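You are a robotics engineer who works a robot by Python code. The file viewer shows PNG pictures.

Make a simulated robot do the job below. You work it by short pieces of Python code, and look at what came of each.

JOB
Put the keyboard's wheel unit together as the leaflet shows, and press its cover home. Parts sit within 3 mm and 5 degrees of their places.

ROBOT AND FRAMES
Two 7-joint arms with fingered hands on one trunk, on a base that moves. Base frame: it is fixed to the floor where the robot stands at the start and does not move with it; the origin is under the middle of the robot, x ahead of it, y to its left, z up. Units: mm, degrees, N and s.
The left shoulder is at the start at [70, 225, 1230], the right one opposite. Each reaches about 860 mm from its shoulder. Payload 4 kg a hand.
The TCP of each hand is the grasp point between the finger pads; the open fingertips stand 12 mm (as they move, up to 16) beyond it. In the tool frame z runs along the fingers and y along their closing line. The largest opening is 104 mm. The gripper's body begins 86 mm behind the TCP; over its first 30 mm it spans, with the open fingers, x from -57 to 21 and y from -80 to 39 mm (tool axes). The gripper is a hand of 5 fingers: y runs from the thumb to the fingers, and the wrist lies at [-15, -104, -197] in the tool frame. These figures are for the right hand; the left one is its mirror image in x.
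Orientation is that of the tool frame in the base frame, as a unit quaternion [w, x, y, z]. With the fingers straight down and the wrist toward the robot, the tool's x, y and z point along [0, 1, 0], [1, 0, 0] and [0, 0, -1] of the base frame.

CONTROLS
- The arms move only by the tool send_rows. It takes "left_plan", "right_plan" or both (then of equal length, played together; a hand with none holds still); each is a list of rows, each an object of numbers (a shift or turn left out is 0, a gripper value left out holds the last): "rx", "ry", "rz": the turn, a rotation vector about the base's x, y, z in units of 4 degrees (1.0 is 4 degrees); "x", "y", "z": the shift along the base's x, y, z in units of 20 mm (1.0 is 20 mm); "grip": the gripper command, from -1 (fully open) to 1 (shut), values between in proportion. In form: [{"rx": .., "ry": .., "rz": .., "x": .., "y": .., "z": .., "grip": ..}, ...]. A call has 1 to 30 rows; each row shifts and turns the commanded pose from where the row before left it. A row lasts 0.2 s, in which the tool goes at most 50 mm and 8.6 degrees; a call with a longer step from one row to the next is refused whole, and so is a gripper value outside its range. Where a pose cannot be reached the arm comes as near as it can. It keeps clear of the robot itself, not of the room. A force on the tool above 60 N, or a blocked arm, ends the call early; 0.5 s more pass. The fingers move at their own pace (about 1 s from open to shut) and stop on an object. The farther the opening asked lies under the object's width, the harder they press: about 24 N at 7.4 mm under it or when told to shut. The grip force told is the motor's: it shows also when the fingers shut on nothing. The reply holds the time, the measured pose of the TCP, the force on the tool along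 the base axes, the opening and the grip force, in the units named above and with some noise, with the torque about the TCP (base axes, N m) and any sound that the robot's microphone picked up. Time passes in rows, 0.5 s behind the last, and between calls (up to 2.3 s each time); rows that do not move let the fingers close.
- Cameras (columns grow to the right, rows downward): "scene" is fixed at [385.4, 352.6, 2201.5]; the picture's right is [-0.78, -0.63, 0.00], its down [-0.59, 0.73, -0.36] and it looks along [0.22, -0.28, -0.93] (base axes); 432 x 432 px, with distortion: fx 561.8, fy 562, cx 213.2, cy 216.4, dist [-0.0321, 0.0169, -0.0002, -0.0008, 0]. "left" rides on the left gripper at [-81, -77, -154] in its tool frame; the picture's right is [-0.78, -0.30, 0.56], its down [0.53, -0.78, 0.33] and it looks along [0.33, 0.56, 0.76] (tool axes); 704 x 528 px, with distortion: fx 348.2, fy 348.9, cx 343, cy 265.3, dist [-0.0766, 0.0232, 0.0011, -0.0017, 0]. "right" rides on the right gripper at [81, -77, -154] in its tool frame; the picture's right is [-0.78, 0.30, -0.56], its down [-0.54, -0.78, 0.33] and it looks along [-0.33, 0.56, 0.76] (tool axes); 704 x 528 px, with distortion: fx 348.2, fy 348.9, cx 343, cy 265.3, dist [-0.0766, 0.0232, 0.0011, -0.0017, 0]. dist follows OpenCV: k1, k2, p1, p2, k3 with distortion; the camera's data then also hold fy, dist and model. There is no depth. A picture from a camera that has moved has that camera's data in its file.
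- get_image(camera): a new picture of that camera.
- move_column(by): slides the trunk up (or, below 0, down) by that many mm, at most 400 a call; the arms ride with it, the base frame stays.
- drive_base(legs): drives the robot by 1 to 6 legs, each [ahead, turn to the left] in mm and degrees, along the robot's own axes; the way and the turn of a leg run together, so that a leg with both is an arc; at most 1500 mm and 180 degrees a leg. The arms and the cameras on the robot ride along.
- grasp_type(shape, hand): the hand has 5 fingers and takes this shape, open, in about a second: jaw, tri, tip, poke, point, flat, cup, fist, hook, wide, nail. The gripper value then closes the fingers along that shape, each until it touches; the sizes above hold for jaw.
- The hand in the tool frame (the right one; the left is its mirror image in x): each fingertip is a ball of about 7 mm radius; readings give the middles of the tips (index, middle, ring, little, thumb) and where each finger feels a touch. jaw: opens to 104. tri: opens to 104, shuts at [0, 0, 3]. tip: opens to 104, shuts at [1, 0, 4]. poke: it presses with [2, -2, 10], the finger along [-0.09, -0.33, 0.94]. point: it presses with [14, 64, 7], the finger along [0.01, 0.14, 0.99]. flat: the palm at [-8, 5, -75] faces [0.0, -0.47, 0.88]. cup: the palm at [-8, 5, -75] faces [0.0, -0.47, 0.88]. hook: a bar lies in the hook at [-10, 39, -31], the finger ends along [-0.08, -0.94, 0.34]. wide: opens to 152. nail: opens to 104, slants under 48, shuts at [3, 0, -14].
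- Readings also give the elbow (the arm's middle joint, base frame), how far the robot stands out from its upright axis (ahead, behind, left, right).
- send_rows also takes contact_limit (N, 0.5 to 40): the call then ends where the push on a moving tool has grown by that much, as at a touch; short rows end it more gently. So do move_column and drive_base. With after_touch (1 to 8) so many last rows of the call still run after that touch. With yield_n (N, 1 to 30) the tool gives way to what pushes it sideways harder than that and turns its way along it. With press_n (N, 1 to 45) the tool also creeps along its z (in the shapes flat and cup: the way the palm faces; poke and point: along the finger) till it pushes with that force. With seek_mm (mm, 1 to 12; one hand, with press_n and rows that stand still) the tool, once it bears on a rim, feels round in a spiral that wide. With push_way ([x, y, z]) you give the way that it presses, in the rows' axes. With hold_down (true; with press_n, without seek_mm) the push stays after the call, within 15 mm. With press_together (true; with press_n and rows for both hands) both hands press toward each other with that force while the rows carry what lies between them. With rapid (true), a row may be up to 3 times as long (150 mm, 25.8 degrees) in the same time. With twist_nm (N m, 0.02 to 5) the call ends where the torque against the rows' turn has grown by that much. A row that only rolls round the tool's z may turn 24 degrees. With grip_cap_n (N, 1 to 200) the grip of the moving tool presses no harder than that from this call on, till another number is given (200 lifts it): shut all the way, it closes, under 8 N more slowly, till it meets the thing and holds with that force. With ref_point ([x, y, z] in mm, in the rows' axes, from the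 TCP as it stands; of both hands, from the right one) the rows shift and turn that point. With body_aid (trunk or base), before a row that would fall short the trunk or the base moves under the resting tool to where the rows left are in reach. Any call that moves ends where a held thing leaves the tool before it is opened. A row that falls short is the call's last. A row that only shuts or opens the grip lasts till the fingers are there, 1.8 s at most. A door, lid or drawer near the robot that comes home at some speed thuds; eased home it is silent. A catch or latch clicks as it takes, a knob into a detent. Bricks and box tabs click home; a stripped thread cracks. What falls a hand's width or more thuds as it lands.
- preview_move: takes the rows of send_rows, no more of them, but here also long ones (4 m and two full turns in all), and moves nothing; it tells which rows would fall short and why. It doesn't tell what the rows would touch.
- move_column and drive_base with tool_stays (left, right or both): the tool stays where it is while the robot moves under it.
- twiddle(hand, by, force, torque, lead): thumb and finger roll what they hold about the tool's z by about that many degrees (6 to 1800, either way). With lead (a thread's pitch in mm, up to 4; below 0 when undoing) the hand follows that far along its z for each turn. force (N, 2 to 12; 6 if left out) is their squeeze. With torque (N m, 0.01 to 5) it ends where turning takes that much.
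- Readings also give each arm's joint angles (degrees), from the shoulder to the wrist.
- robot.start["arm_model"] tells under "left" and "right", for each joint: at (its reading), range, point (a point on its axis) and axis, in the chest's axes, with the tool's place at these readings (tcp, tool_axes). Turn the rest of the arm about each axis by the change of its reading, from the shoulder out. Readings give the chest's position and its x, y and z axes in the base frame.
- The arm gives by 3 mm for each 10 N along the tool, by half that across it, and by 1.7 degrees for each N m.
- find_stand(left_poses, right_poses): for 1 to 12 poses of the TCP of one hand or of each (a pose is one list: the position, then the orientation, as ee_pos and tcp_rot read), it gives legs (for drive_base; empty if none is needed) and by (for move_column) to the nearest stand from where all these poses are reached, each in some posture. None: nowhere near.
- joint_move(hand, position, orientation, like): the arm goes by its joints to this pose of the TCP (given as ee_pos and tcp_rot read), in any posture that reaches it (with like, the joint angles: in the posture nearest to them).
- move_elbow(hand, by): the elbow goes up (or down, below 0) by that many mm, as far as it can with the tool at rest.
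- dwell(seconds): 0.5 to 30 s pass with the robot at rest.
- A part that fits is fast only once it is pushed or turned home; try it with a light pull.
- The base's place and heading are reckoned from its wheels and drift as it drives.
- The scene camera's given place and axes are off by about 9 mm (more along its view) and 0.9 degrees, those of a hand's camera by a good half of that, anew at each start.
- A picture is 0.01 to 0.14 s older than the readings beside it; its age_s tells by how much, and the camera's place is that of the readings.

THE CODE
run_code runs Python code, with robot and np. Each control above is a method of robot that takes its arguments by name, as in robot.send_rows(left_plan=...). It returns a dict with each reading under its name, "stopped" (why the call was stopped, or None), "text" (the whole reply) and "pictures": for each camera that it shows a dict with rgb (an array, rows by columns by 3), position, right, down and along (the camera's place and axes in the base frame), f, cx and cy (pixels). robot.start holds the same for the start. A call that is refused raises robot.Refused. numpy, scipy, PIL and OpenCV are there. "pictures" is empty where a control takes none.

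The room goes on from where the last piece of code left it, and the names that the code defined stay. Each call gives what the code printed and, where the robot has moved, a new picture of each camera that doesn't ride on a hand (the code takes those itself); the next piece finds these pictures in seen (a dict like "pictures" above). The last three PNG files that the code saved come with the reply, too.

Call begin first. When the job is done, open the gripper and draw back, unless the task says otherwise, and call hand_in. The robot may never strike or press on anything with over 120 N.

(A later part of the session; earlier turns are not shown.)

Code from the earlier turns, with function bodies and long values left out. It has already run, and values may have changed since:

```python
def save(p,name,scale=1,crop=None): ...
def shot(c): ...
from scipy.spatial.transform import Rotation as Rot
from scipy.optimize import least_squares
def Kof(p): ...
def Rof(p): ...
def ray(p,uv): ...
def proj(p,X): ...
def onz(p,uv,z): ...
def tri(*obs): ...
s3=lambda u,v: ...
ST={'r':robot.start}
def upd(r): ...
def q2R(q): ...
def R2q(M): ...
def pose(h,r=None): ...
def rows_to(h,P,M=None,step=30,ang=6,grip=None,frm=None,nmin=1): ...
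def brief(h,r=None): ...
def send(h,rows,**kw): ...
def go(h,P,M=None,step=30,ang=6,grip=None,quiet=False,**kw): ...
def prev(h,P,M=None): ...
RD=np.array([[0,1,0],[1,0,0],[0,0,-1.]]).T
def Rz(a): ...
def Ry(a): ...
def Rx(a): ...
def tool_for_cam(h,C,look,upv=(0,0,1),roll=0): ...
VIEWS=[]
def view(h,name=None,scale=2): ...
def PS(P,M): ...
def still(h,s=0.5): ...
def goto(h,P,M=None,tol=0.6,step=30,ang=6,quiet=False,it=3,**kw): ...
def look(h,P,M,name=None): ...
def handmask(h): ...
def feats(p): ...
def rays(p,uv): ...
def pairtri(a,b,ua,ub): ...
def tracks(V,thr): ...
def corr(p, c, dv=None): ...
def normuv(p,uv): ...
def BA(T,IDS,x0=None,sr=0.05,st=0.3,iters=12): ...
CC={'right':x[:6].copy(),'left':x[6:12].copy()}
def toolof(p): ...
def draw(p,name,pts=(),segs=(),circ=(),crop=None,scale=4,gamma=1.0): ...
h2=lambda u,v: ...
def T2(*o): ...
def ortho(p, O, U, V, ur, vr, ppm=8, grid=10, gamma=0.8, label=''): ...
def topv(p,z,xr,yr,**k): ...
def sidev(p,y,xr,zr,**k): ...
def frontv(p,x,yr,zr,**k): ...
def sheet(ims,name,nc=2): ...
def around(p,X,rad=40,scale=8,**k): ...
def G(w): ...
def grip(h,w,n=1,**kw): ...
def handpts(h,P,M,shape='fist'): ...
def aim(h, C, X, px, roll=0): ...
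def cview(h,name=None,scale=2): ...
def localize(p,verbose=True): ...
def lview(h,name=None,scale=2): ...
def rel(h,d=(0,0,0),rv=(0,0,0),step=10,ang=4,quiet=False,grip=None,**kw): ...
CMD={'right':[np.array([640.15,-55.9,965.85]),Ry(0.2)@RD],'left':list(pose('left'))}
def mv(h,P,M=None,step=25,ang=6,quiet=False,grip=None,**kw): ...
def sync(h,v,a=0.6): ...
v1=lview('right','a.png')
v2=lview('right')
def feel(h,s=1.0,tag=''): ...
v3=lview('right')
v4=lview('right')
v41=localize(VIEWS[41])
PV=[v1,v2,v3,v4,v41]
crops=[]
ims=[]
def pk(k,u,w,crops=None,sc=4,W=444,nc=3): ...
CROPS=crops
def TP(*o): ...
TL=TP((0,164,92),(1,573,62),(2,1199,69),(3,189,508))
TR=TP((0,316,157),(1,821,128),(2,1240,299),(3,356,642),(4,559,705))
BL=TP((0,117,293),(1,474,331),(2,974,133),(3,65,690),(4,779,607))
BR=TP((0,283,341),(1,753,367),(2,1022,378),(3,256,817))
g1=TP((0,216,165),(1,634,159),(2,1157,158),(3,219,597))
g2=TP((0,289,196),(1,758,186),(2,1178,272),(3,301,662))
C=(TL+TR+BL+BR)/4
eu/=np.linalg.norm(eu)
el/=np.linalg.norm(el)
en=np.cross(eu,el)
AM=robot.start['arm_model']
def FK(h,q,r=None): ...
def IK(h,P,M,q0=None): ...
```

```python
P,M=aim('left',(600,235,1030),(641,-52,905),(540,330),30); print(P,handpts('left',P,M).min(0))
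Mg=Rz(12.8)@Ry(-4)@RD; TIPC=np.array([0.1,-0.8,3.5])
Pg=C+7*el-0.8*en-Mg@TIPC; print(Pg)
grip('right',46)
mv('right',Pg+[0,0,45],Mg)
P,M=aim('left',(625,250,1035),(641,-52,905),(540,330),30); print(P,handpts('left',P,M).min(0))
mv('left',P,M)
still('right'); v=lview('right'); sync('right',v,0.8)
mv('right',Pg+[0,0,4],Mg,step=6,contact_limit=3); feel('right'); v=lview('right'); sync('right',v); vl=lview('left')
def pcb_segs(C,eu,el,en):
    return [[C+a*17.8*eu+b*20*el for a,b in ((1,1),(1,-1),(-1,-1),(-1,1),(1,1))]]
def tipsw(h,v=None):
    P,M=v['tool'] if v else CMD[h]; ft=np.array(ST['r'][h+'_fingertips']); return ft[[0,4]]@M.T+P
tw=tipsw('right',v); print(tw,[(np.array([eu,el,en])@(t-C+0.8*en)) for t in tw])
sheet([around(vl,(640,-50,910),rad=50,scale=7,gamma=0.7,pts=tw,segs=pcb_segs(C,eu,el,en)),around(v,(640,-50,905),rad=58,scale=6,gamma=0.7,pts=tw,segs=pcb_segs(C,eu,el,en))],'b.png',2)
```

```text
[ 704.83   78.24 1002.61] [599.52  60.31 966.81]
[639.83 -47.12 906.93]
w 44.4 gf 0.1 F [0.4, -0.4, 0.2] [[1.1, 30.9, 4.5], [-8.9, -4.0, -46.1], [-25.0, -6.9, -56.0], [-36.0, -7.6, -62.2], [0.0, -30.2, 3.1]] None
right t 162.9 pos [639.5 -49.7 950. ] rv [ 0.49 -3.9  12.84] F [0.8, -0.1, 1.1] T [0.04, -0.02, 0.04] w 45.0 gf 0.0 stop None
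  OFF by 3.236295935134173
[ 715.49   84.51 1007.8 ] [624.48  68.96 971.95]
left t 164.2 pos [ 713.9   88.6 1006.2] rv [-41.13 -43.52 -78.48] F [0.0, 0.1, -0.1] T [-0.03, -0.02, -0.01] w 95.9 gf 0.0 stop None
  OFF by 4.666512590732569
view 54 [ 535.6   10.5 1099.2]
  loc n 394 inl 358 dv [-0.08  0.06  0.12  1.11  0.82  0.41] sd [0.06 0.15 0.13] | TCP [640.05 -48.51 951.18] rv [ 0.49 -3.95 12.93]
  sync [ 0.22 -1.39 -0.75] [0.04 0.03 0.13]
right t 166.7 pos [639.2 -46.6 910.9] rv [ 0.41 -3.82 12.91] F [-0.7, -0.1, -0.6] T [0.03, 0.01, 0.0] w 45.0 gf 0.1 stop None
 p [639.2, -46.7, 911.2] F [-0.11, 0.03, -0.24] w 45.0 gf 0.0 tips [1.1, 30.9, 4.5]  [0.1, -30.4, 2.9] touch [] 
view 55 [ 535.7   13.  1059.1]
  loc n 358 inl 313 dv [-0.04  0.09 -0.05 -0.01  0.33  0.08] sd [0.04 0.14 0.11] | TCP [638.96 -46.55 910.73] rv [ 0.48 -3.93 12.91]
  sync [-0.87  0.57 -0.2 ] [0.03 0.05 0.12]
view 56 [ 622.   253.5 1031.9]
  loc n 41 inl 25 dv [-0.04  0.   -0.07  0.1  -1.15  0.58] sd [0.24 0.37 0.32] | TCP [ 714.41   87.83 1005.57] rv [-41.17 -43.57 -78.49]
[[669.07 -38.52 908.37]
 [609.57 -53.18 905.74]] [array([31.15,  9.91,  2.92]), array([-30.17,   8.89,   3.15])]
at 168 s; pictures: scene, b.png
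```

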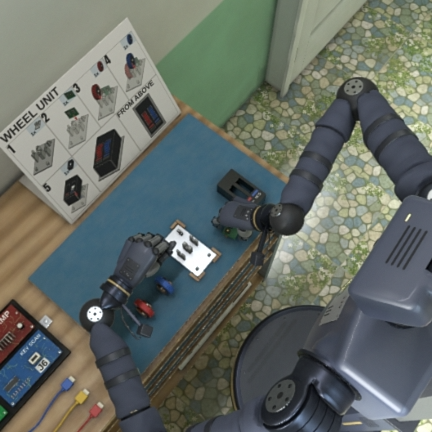

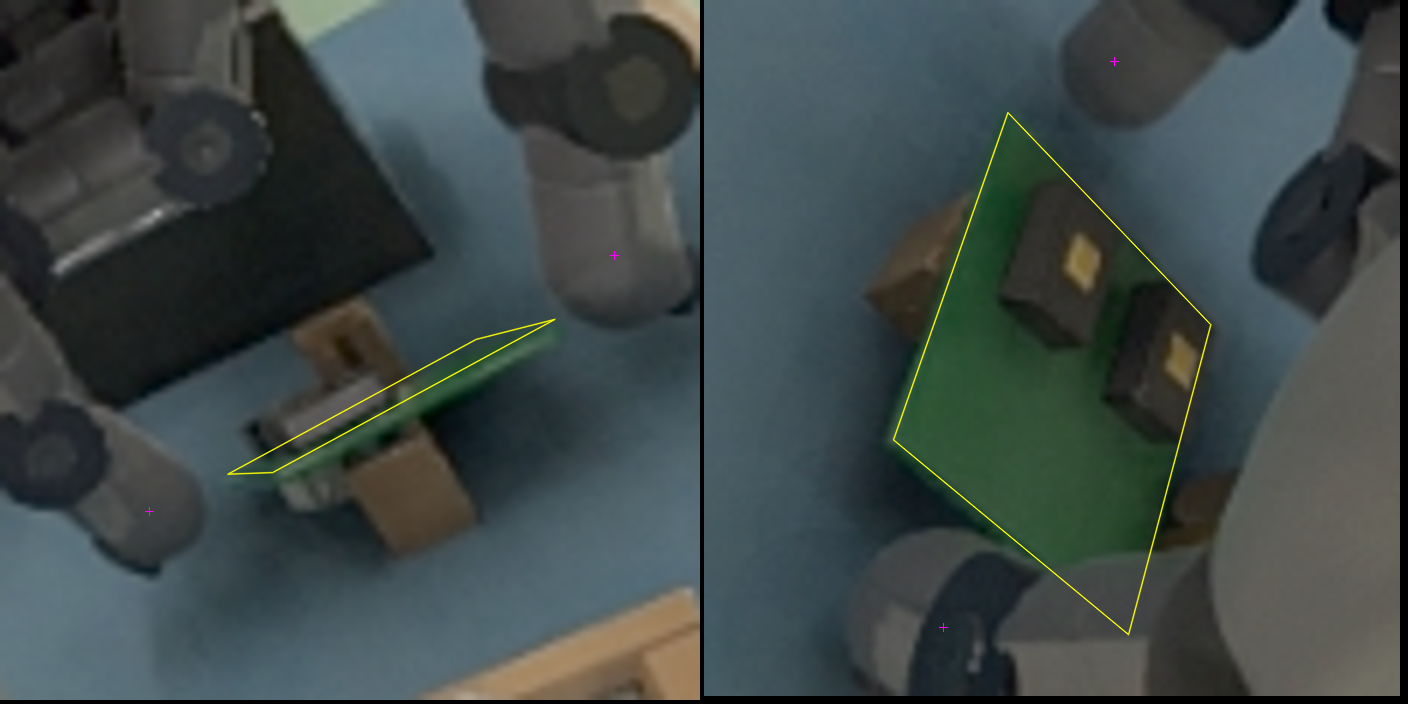

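```python
mv('right',CMD['right'][0]+[0,-0.3,-3.6],step=2,contact_limit=3)
grip('right',40); feel('right'); v=lview('right'); vl=lview('left')
tw=tipsw('right',v); print(tw,[(np.array([eu,el,en])@(t-C+0.8*en)) for t in tw])
sheet([around(vl,(640,-50,905),rad=50,scale=7,gamma=0.7,pts=tw,segs=[tw]),around(v,(640,-50,905),rad=58,scale=6,gamma=0.7,pts=tw,segs=pcb_segs(C,eu,el,en))],'b.png',2)
```

```text
right t 168.6 pos [639.  -47.9 906.6] rv [ 0.32 -4.06 13.  ] F [-0.7, -0.2, 0.5] T [0.01, 0.01, 0.03] w 45.0 gf 0.1 stop None
w 38.7 gf 0.1 F [0.1, 0.1, -0.5] [[0.5, 27.7, 4.7], [-8.1, -3.4, -46.5], [-25.0, -6.9, -56.0], [-36.0, -7.6, -62.2], [-0.4, -26.8, 3.2]] None
 p [639.1, -47.9, 906.4] F [-0.07, -0.16, -0.32] w 38.2 gf 0.2 tips [0.5, 27.7, 4.7]  [-0.4, -26.8, 3.2] touch [] 
view 57 [ 534.9   12.4 1054.9]
  loc n 375 inl 330 dv [0.01 0.06 0.03 0.7  0.61 0.25] sd [0.05 0.12 0.09] | TCP [638.91 -46.81 906.69] rv [ 0.5  -3.94 12.92]
view 58 [ 622.   253.5 1031.9]
  loc n 40 inl 24 dv [-0.04  0.   -0.08  0.19 -1.07  0.6 ] sd [0.24 0.37 0.33] | TCP [ 714.48   87.89 1005.57] rv [-41.17 -43.56 -78.5 ]
[[666.04 -40.07 903.92]
 [613.15 -53.13 901.64]] [array([27.68,  7.68, -0.87]), array([-26.84,   6.78,  -0.6 ])]
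at 170 s; pictures: scene, b.png
```

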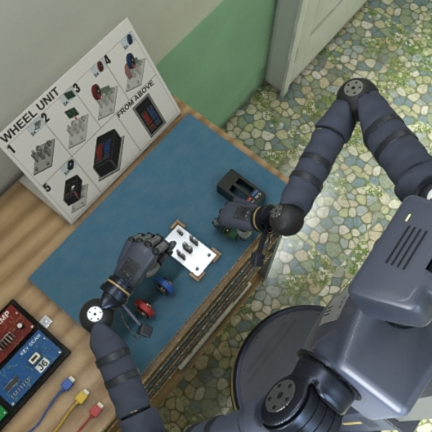

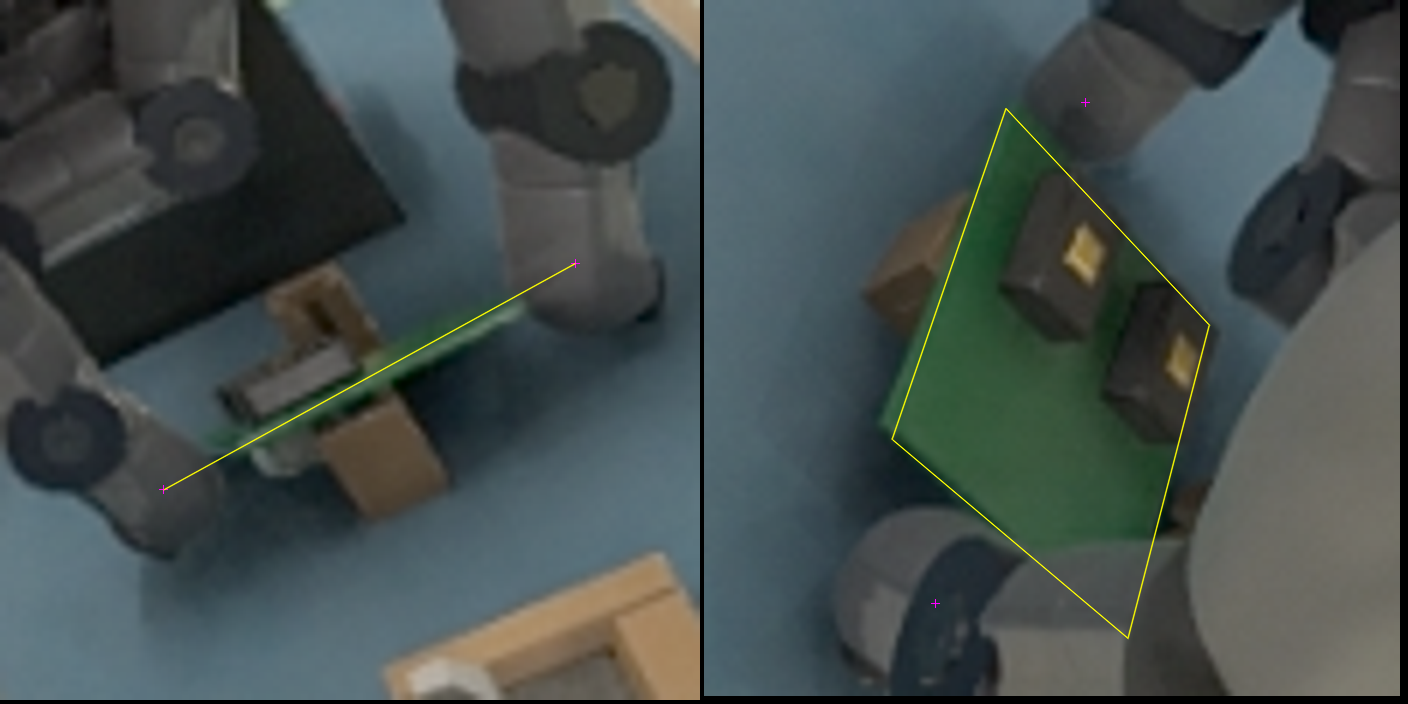

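```python
grip('right',0,n=4,grip_cap_n=6); feel('right'); feel('right')
v=lview('right'); vl=lview('left')
tw=tipsw('right',v); print(tw)
sheet([around(vl,(640,-50,905),rad=50,scale=7,gamma=0.7,pts=tw,segs=[tw]),around(v,(640,-50,905),rad=58,scale=6,gamma=0.7,pts=tw,segs=pcb_segs(C,eu,el,en))],'b.png',2)
```

```text
w 30.2 gf 6.1 F [-0.5, -0.3, 1.2] [[-0.4, 22.5, 3.9], [-7.9, -4.4, -55.5], [-24.7, -5.6, -63.4], [-36.0, -6.5, -68.4], [0.6, -24.5, 2.9]] None
 p [639.1, -47.9, 906.4] F [-0.32, -0.21, 0.2] w 30.2 gf 5.9 tips [-0.4, 22.5, 3.9]  [0.6, -24.5, 2.9] touch [[0.3, 17.0, 4.5], [0.8, -18.9, 2.7]] 
 p [639.1, -47.9, 906.4] F [-0.25, 0.02, 0.07] w 30.2 gf 6.0 tips [-0.4, 22.5, 3.9]  [0.6, -24.5, 2.9] touch [[0.1, 18.2, 4.0], [0.4, -17.6, 3.1]] 
view 59 [ 534.9   12.4 1054.8]
  loc n 370 inl 320 dv [0.01 0.07 0.02 0.7  0.75 0.42] sd [0.05 0.11 0.09] | TCP [638.85 -46.73 906.74] rv [ 0.49 -3.93 12.9 ]
view 60 [ 622.   253.5 1031.9]
  loc n 38 inl 24 dv [-0.04 -0.   -0.05  0.08 -1.28  0.55] sd [0.24 0.36 0.32] | TCP [ 714.43   87.71 1005.54] rv [-41.16 -43.57 -78.48]
[[661.08 -42.04 904.4 ]
 [615.08 -51.56 902.16]]
at 174 s; pictures: scene, b.png
```

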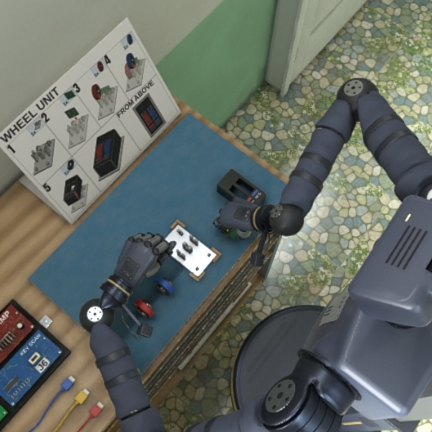

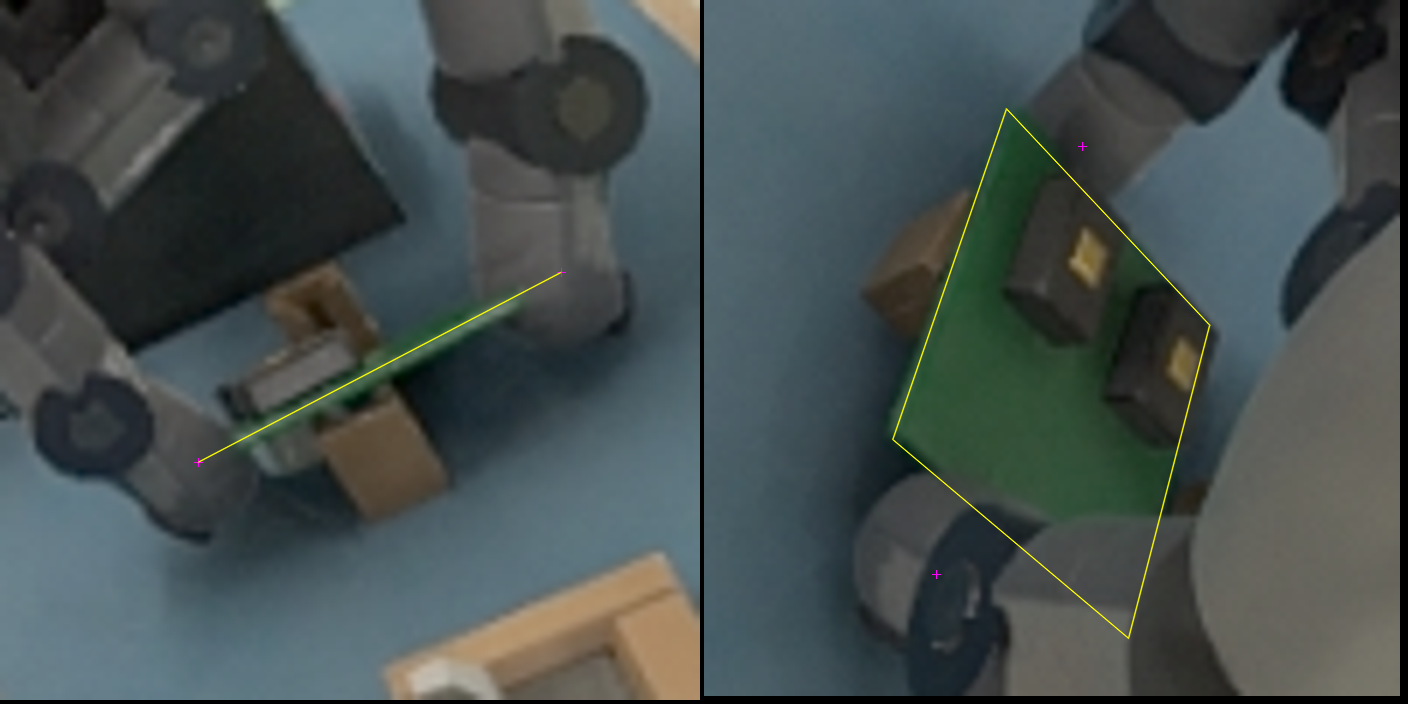

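```python
mv('right',CMD['right'][0]+[0,0,4],step=1.5); feel('right')
ims=[]
for k in range(2):
    v=lview('right'); q=corr(view('left'),CC['left'],vl['dv']); tw=tipsw('right',v)
    ims+=[around(q,(640,-50,905),rad=45,scale=6,gamma=0.7,pts=tw,segs=[tw]),around(v,(640,-50,909),rad=54,scale=5,gamma=0.7,pts=tw)]
    if k==0: feel('right',5)
sheet(ims,'b.png',2)
```

```text
right t 174.9 pos [638.1 -47.7 908.8] rv [ 0.49 -3.9  12.84] F [0.0, -0.2, 0.1] T [0.03, -0.01, -0.02] w 30.2 gf 5.6 stop None
    right_touch: [[0.5, 17.8, 3.9], -, -, -, [-0.2, -17.4, 3.7]]
 p [638.2, -47.7, 908.8] F [-0.21, -0.2, -0.39] w 30.2 gf 6.2 tips [-0.4, 22.5, 3.9]  [0.6, -24.5, 2.9] touch [[0.5, 18.5, 4.1], [-0.4, -18.0, 3.5]] 
view 61 [ 535.9   12.  1058. ]
  loc n 366 inl 318 dv [ 0.03  0.03  0.11 -0.04  1.14 -0.26] sd [0.05 0.19 0.14] | TCP [639.13 -46.74 909.28] rv [ 0.49 -3.93 12.91]
view 62 [ 622.   253.5 1031.9]
 p [638.2, -47.7, 908.8] F [-0.05, -0.1, -0.16] w 30.2 gf 5.5 tips [-0.4, 22.5, 3.9]  [0.6, -24.5, 2.9] touch [[0.3, 18.1, 4.5], [0.2, -18.3, 2.3]] 
view 63 [ 535.9   12.  1058. ]
  loc n 369 inl 315 dv [ 0.04  0.03  0.11 -0.08  1.12 -0.24] sd [0.05 0.2  0.15] | TCP [639.09 -46.73 909.29] rv [ 0.5  -3.93 12.91]
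view 64 [ 622.   253.5 1031.9]
at 181 s; pictures: scene, b.png
```

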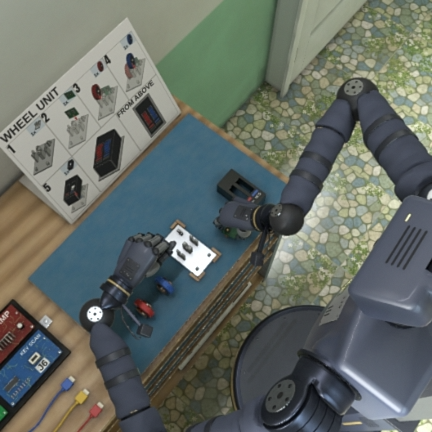

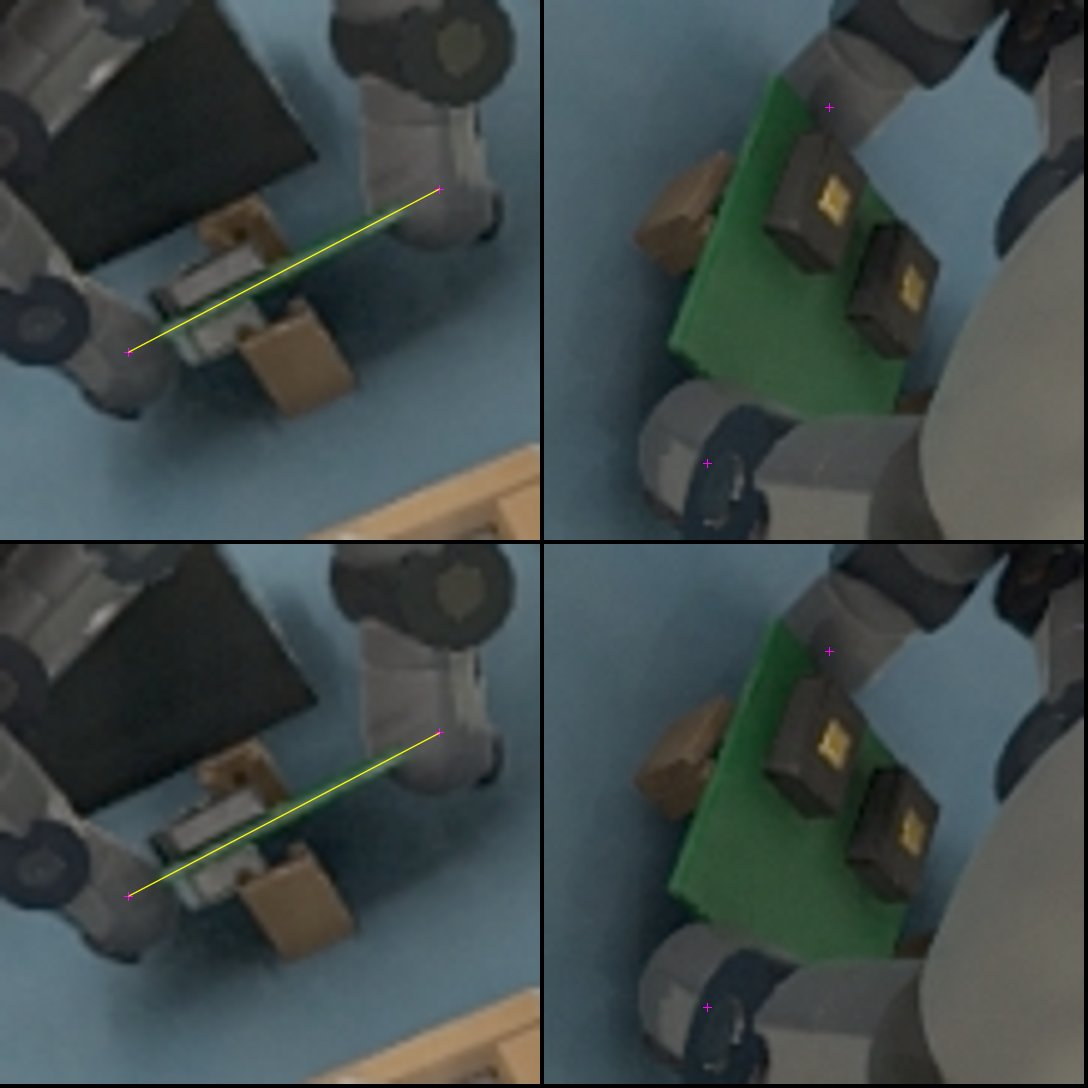

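```python
ims=[]
for k in range(3):
    r=mv('right',CMD['right'][0]+[0,0,4],step=1.5,quiet=True); r=feel('right')
    v=lview('right'); q=corr(view('left'),CC['left'],vl['dv']); tw=tipsw('right',v)
    ims+=[around(q,(640,-50,908),rad=40,scale=5,gamma=0.7,pts=tw,segs=[tw]),around(v,tw.mean(0),rad=50,scale=4,gamma=0.7,pts=tw)]
    if r['right_width']<25: break
sheet(ims,'b.png',2)
```

```text
p [639.4, -47.1, 913.8] F [0.06, -0.19, -0.02] w 29.0 gf 6.1 tips [0.0, 21.8, 4.5]  [0.6, -24.5, 2.9] touch [[1.2, 18.2, 3.5], [-0.6, -18.2, 2.8]] 
view 65 [ 536.1   13.3 1062. ]
  loc n 387 inl 338 dv [-0.09  0.04 -0.   -0.07  0.04  0.24] sd [0.04 0.15 0.12] | TCP [639.27 -46.5  913.75] rv [ 0.5  -3.93 12.91]
view 66 [ 622.   253.6 1031.9]
 p [639.0, -47.0, 918.1] F [-0.01, 0.18, 0.11] w 23.3 gf 0.1 tips [2.3, 11.9, 1.7]  [1.1, -13.8, 1.8] touch [] 
view 67 [ 535.3   11.8 1066.8]
  loc n 371 inl 326 dv [ 0.02  0.01  0.03  0.18  1.04 -0.41] sd [0.04 0.16 0.13] | TCP [638.82 -46.97 917.95] rv [ 0.5  -3.95 12.93]
view 68 [ 622.   253.5 1031.9]
at 185 s; pictures: scene, b.png
```

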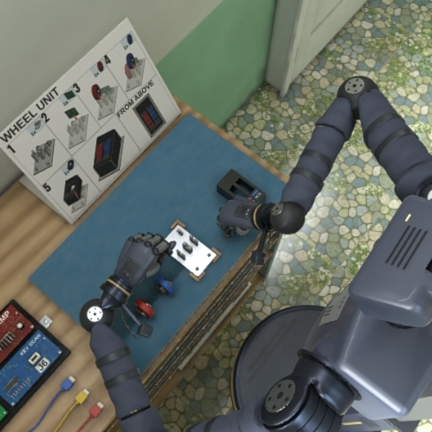

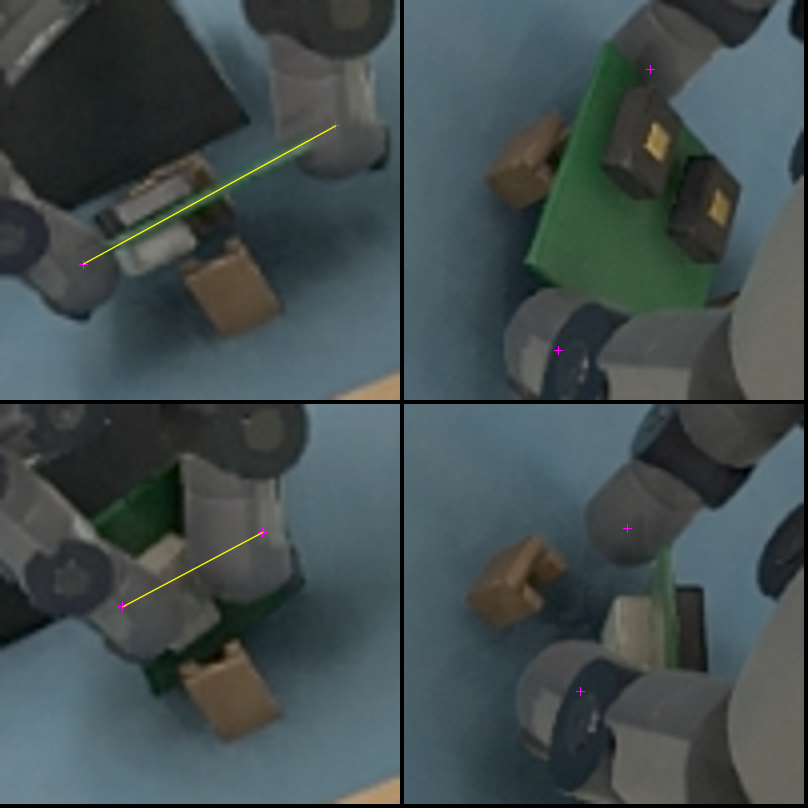

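```python
r=feel('right',0.5); 
v=lview('right'); q=corr(view('left'),CC['left'],vl['dv']); tw=tipsw('right',v)
sheet([around(q,(640,-55,908),rad=50,scale=7,gamma=0.6,pts=tw),around(v,tw.mean(0),rad=70,scale=5,gamma=0.6,pts=tw)],'b.png',2)
```

```text
p [639.0, -47.1, 918.1] F [-0.08, 0.16, 0.06] w 0.0 gf 6.1 tips [1.6, 4.1, 3.7]  [-0.5, -6.4, 2.5] touch [] 
view 69 [ 535.4   11.8 1066.8]
  loc n 374 inl 333 dv [ 0.02  0.02  0.02  0.13  1.15 -0.32] sd [0.04 0.14 0.11] | TCP [638.81 -46.9  918.02] rv [ 0.5  -3.94 12.91]
view 70 [ 622.   253.5 1031.9]
at 186 s; pictures: scene, b.png
```

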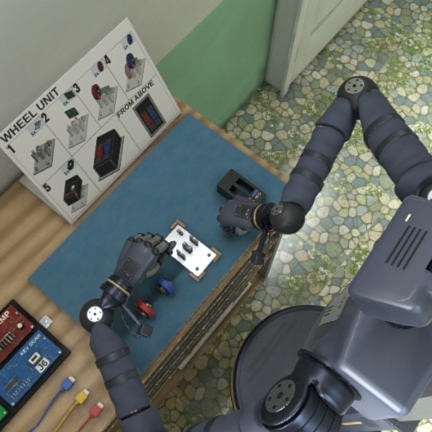

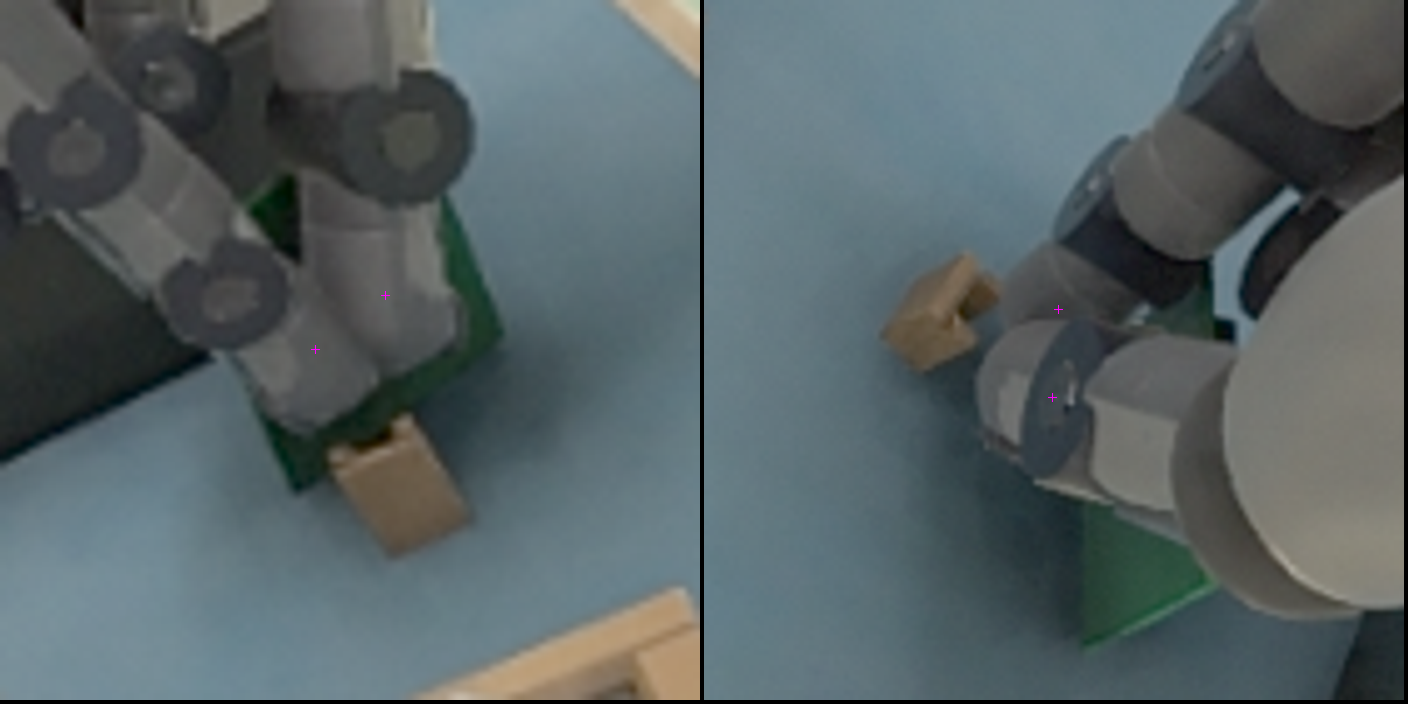

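```python
mv('right',CMD['right'][0]+[-1,4,5],step=3,contact_limit=3,quiet=True)
mv('right',CMD['right'][0]+[0,0,50],step=10,contact_limit=3)
grip('right',60,grip_cap_n=200)
still('right'); v1=lview('right'); sync('right',v1); vl=lview('left')
mv('right',[700,-120,985],RD); still('right'); v2=lview('right')
mv('right',[690,-50,985],Rz(60)@RD); still('right'); v3=lview('right')
mv('right',[660,-130,985],Rz(30)@RD); still('right'); v4=lview('right')
PV=[v1,v2,v3,v4,vl]
def multi(PV,X,rad=55,sc=4,name='a.png',nc=3,**k):
    global CROPS
    CROPS=[];ims=[]
    for q in PV:
        u=np.round(proj(q,X)[0]).astype(int); CROPS.append((u[0]-rad,u[1]-rad)); ims.append(draw(q,None,crop=(u[0]-rad,u[1]-rad,u[0]+rad,u[1]+rad),scale=sc,gamma=0.7,**k))
    sheet(ims,name,nc)
multi(PV,(641,-72,905))
```

```text
right t 186.5 pos [639.2 -47.  918. ] rv [ 0.41 -3.98 12.84] F [0.6, 0.0, 0.4] T [0.03, 0.04, 0.0] w 0.0 gf 6.2 stop stopped in row 1 (right hand): the held thing left the tool; the commanded pose is now the measured one
['time_s: 186.5', 'left_ee_pos: [714.3, 88.8, 1005.9]']
right t 189.0 pos [639.7 -47.5 969.5] rv [ 0.41 -3.98 12.84] F [-0.5, 0.6, 0.3] T [0.07, -0.01, -0.01] w 0.0 gf 5.7 stop None
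w 60.2 gf 0.1 F [-0.9, -0.1, 0.5] [[0.0, 37.5, 4.2], [-10.1, -3.5, -47.5], [-24.8, -7.7, -55.7], [-35.6, -7.4, -61.7], [0.9, -37.8, 2.3]] None
view 71 [ 536.    12.8 1116.6]
  loc n 419 inl 376 dv [-0.02 -0.   -0.02  0.83  0.29  0.58] sd [0.06 0.14 0.14] | TCP [640.09 -46.78 968.72] rv [ 0.49 -3.93 12.91]
  sync [0.89 0.22 0.72] [0.07 0.06 0.08]
view 72 [ 622.   253.5 1031.9]
  loc n 42 inl 19 dv [-0.04 -0.   -0.06  0.13 -1.25  0.56] sd [0.23 0.35 0.32] | TCP [ 714.45   87.73 1005.56] rv [-41.17 -43.57 -78.48]
right t 192.0 pos [ 698.6 -122.   983. ] rv [0.16 0.32 0.16] F [0.7, -0.2, -0.5] T [0.02, 0.04, -0.01] w 60.3 gf 0.2 stop None
  OFF by 3.15594676761189
view 73 [ 622.4  -40.2 1137.7]
  loc n 279 inl 238 dv [-0.01 -0.03 -0.05 -0.69 -0.26  0.47] sd [0.1  0.14 0.18] | TCP [ 698.32 -121.63  983.8 ] rv [0.05 0.18 0.19]
right t 195.0 pos [691.9 -50.6 983.4] rv [-0.08 -0.08 59.98] F [-0.4, -0.3, -0.4] T [0.0, 0.03, 0.02] w 60.3 gf 0.0 stop None
view 74 [ 582.1  -76.1 1138.3]
  loc n 275 inl 237 dv [-0.05  0.04 -0.04  0.71 -0.2   0.14] sd [0.05 0.1  0.15] | TCP [692.01 -50.38 984.51] rv [ 0.07 -0.1  59.93]
right t 197.0 pos [ 660.4 -129.8  985.2] rv [ 0.49 -0.16 30.  ] F [-0.3, 0.1, -0.9] T [0.02, 0.0, 0.0] w 60.3 gf 0.0 stop None
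view 75 [ 552.8  -97.9 1138.4]
  loc n 417 inl 360 dv [ 0.01  0.05  0.06  0.48 -0.71  0.56] sd [0.04 0.08 0.15] | TCP [ 660.73 -129.42  984.7 ] rv [ 0.38 -0.12 30.19]
at 197 s; pictures: scene, a.png
```

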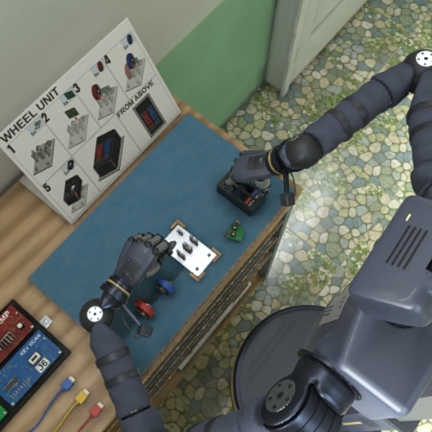

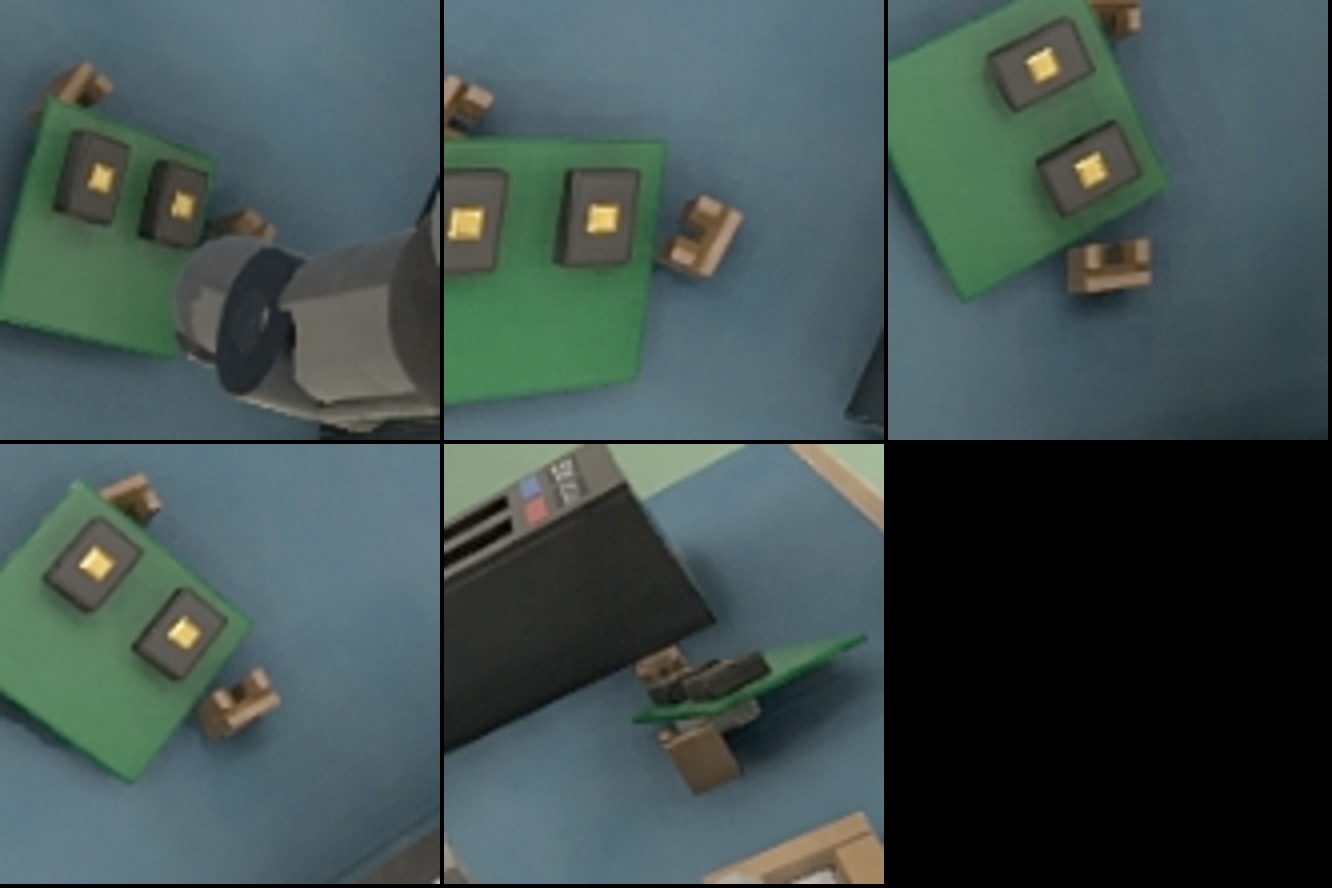

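```python
dvl=vl['dv']
ims=[]
for k in (58,60,62,64,66):
    q=corr(VIEWS[k],CC['left'],dvl)
    ims.append(ortho(q,(639,-47,905),Rz(12.8)@np.array([1,0,0]),Rz(12.8)@np.array([0,-0.39,0.92]),(-42,42),(28,-14),ppm=8,grid=5,gamma=0.55,label=k))
sheet(ims,'a.png',2)
ims=[draw(VIEWS[k],None,crop=(275,270,395,390),scale=4,gamma=0.6) for k in (57,59,61,63,65,67)]
sheet(ims,'b.png',3)
```

```text
at 197 s; pictures: a.png, b.png
```

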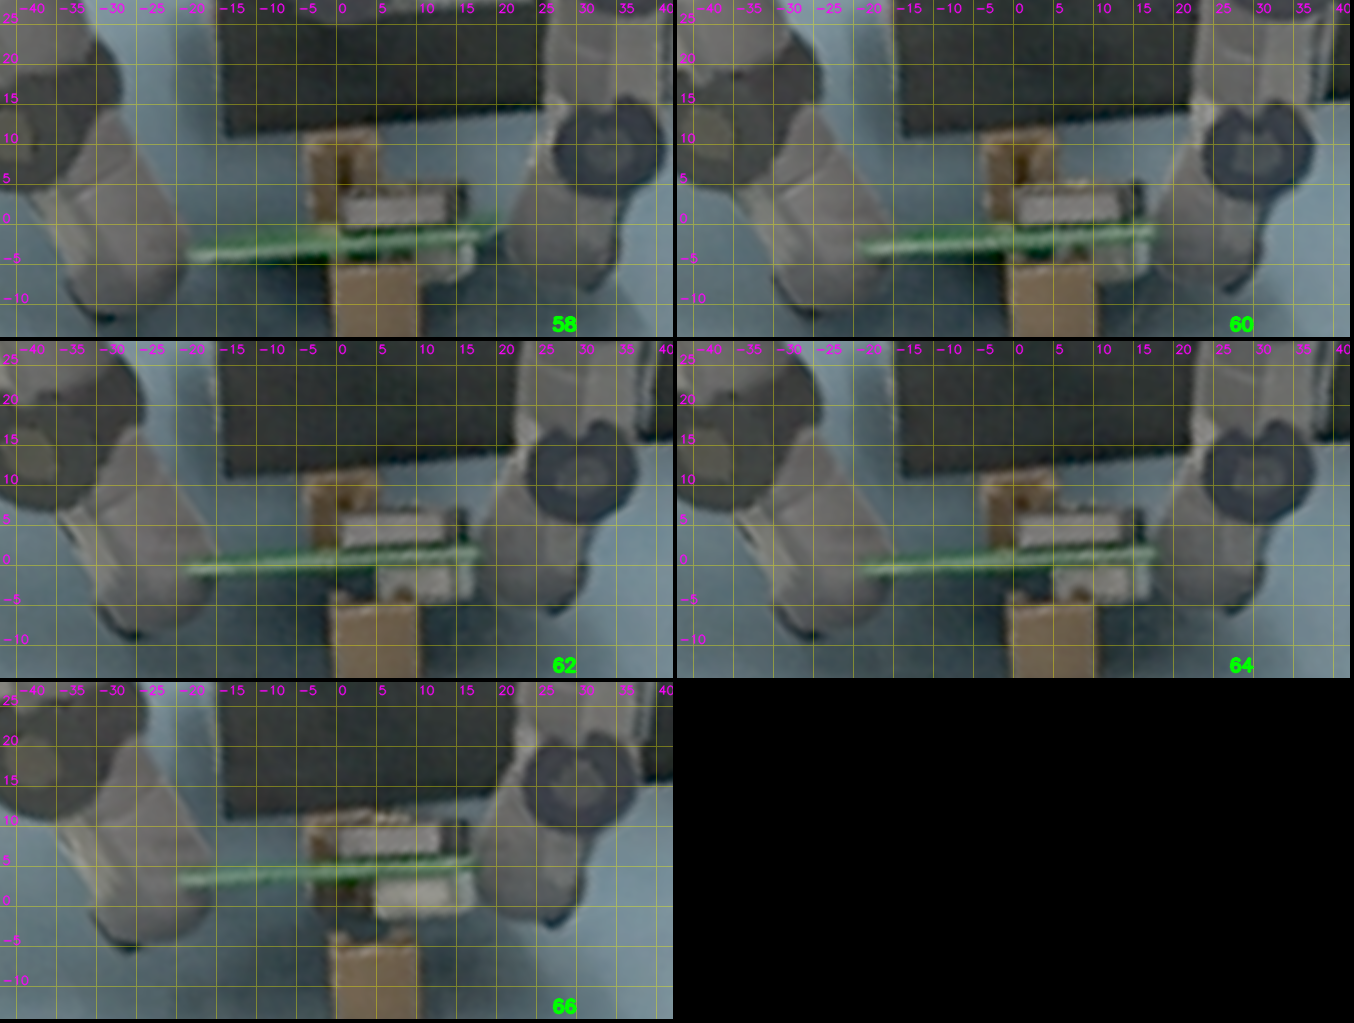

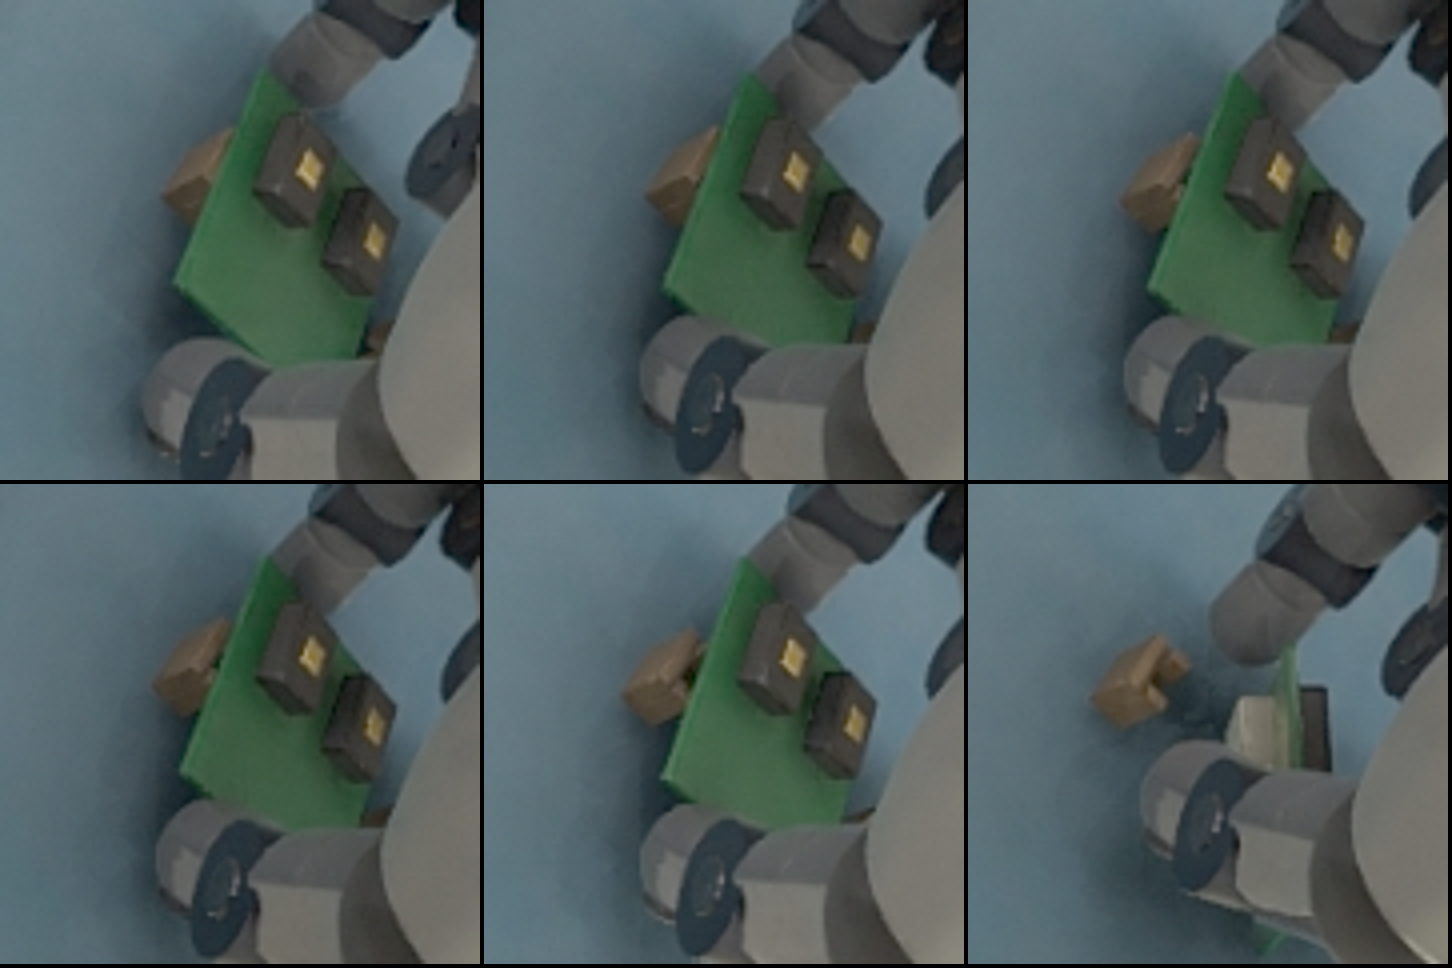

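```python
multi(PV,(625,-52,902))
```

```text
at 197 s; pictures: a.png
```

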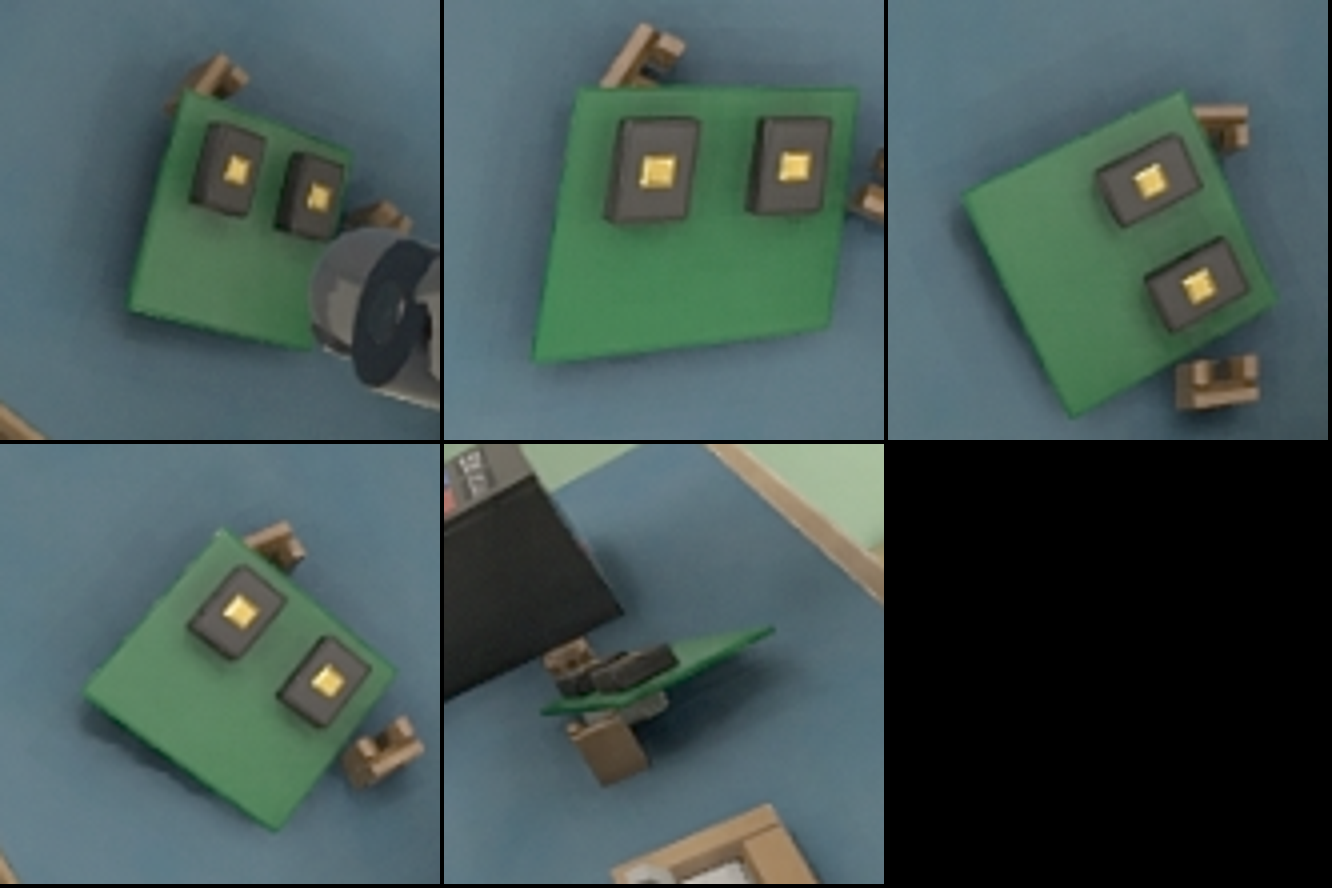

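```python
TL=TP((0,185,92),(1,579,89),(2,1185,91),(3,223,529))
TR=TP((0,353,150),(1,859,89),(2,1277,301),(3,397,671),(4,541,711))
BL=TP((0,129,306),(1,534,361),(2,962,199),(3,85,692),(4,774,628))
BR=TP((1,830,325),(2,1073,417),(3,276,829))
def board(TL,TR,BL,BR):
    print(np.linalg.norm(TL-TR),np.linalg.norm(BL-BR),np.linalg.norm(TL-BL),np.linalg.norm(TR-BR))
    C=(TL+TR+BL+BR)/4; eu=(TL+TR-BL-BR); eu/=np.linalg.norm(eu); el=(TL+BL-TR-BR); el-=eu*(el@eu); el/=np.linalg.norm(el); en=np.cross(eu,el)
    print(C,eu,el,en,'yaw',np.degrees(np.arctan2(eu[1],eu[0])),'pitch',np.degrees(np.arcsin(eu[2])),'roll',np.degrees(np.arcsin(el[2]))); return C,eu,el,en
C,eu,el,en=board(TL,TR,BL,BR)
for nm,P,M in (('holder',[649,-58,925],Ry(-90)@Rz(90)@RD),('holder85',[649,-58,925],Ry(-83)@Rz(90)@RD)):
    q,e,pts=IK('right',np.array(P,float),M,q0=[69.48,27.52,-96.81,112.7,18.05,-46.48,5.49]); print(nm,q,round(e,1),'elbow',pts[3],'wrist',pts[5]); prev('right',P,M)
```

```text
[635.5  -32.36 908.13] [0.27 0.13 0.51 0.2 ]
[652.75 -66.92 898.92] [0.42 0.28 0.16 0.21 0.24]
[603.83 -46.82 901.62] [0.2  0.46 0.36 0.39 0.17]
[620.69 -80.99 894.95] [0.21 0.1  0.29]
39.70536321019839 38.679865788977295 35.420079977414765 35.23199460429179
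[628.19 -56.77 900.91] [0.9  0.4  0.15] [-0.43  0.88  0.2 ] [-0.05 -0.25  0.97] yaw 24.123479553958212 pitch 8.535491474606996 roll 11.766151819242323
holder [ 28.76  48.41 -89.92 123.89 -72.28 -47.44  17.3 ] 0.0 elbow [ 406.19 -457.82 1024.83] wrist [ 451.77 -162.44  940.01]
every row is in reach
right fingertips at the last pose, as now bent (base frame): [[652.0, -22.0, 925.0], [601.0, -62.0, 934.0], [593.0, -65.0, 950.0], [586.0, -67.0, 961.0], [651.0, -97.0, 925.0]]
holder85 [ 28.88  49.46 -87.07 127.79 -59.56 -45.09  11.4 ] 0.0 elbow [ 405.44 -462.07 1029.33] wrist [ 455.06 -162.44  963.94]
every row is in reach
right fingertips at the last pose, as now bent (base frame): [[651.0, -22.0, 925.0], [601.0, -63.0, 940.0], [595.0, -66.0, 956.0], [590.0, -68.0, 968.0], [650.0, -97.0, 925.0]]
at 197 s; pictures: scene
```

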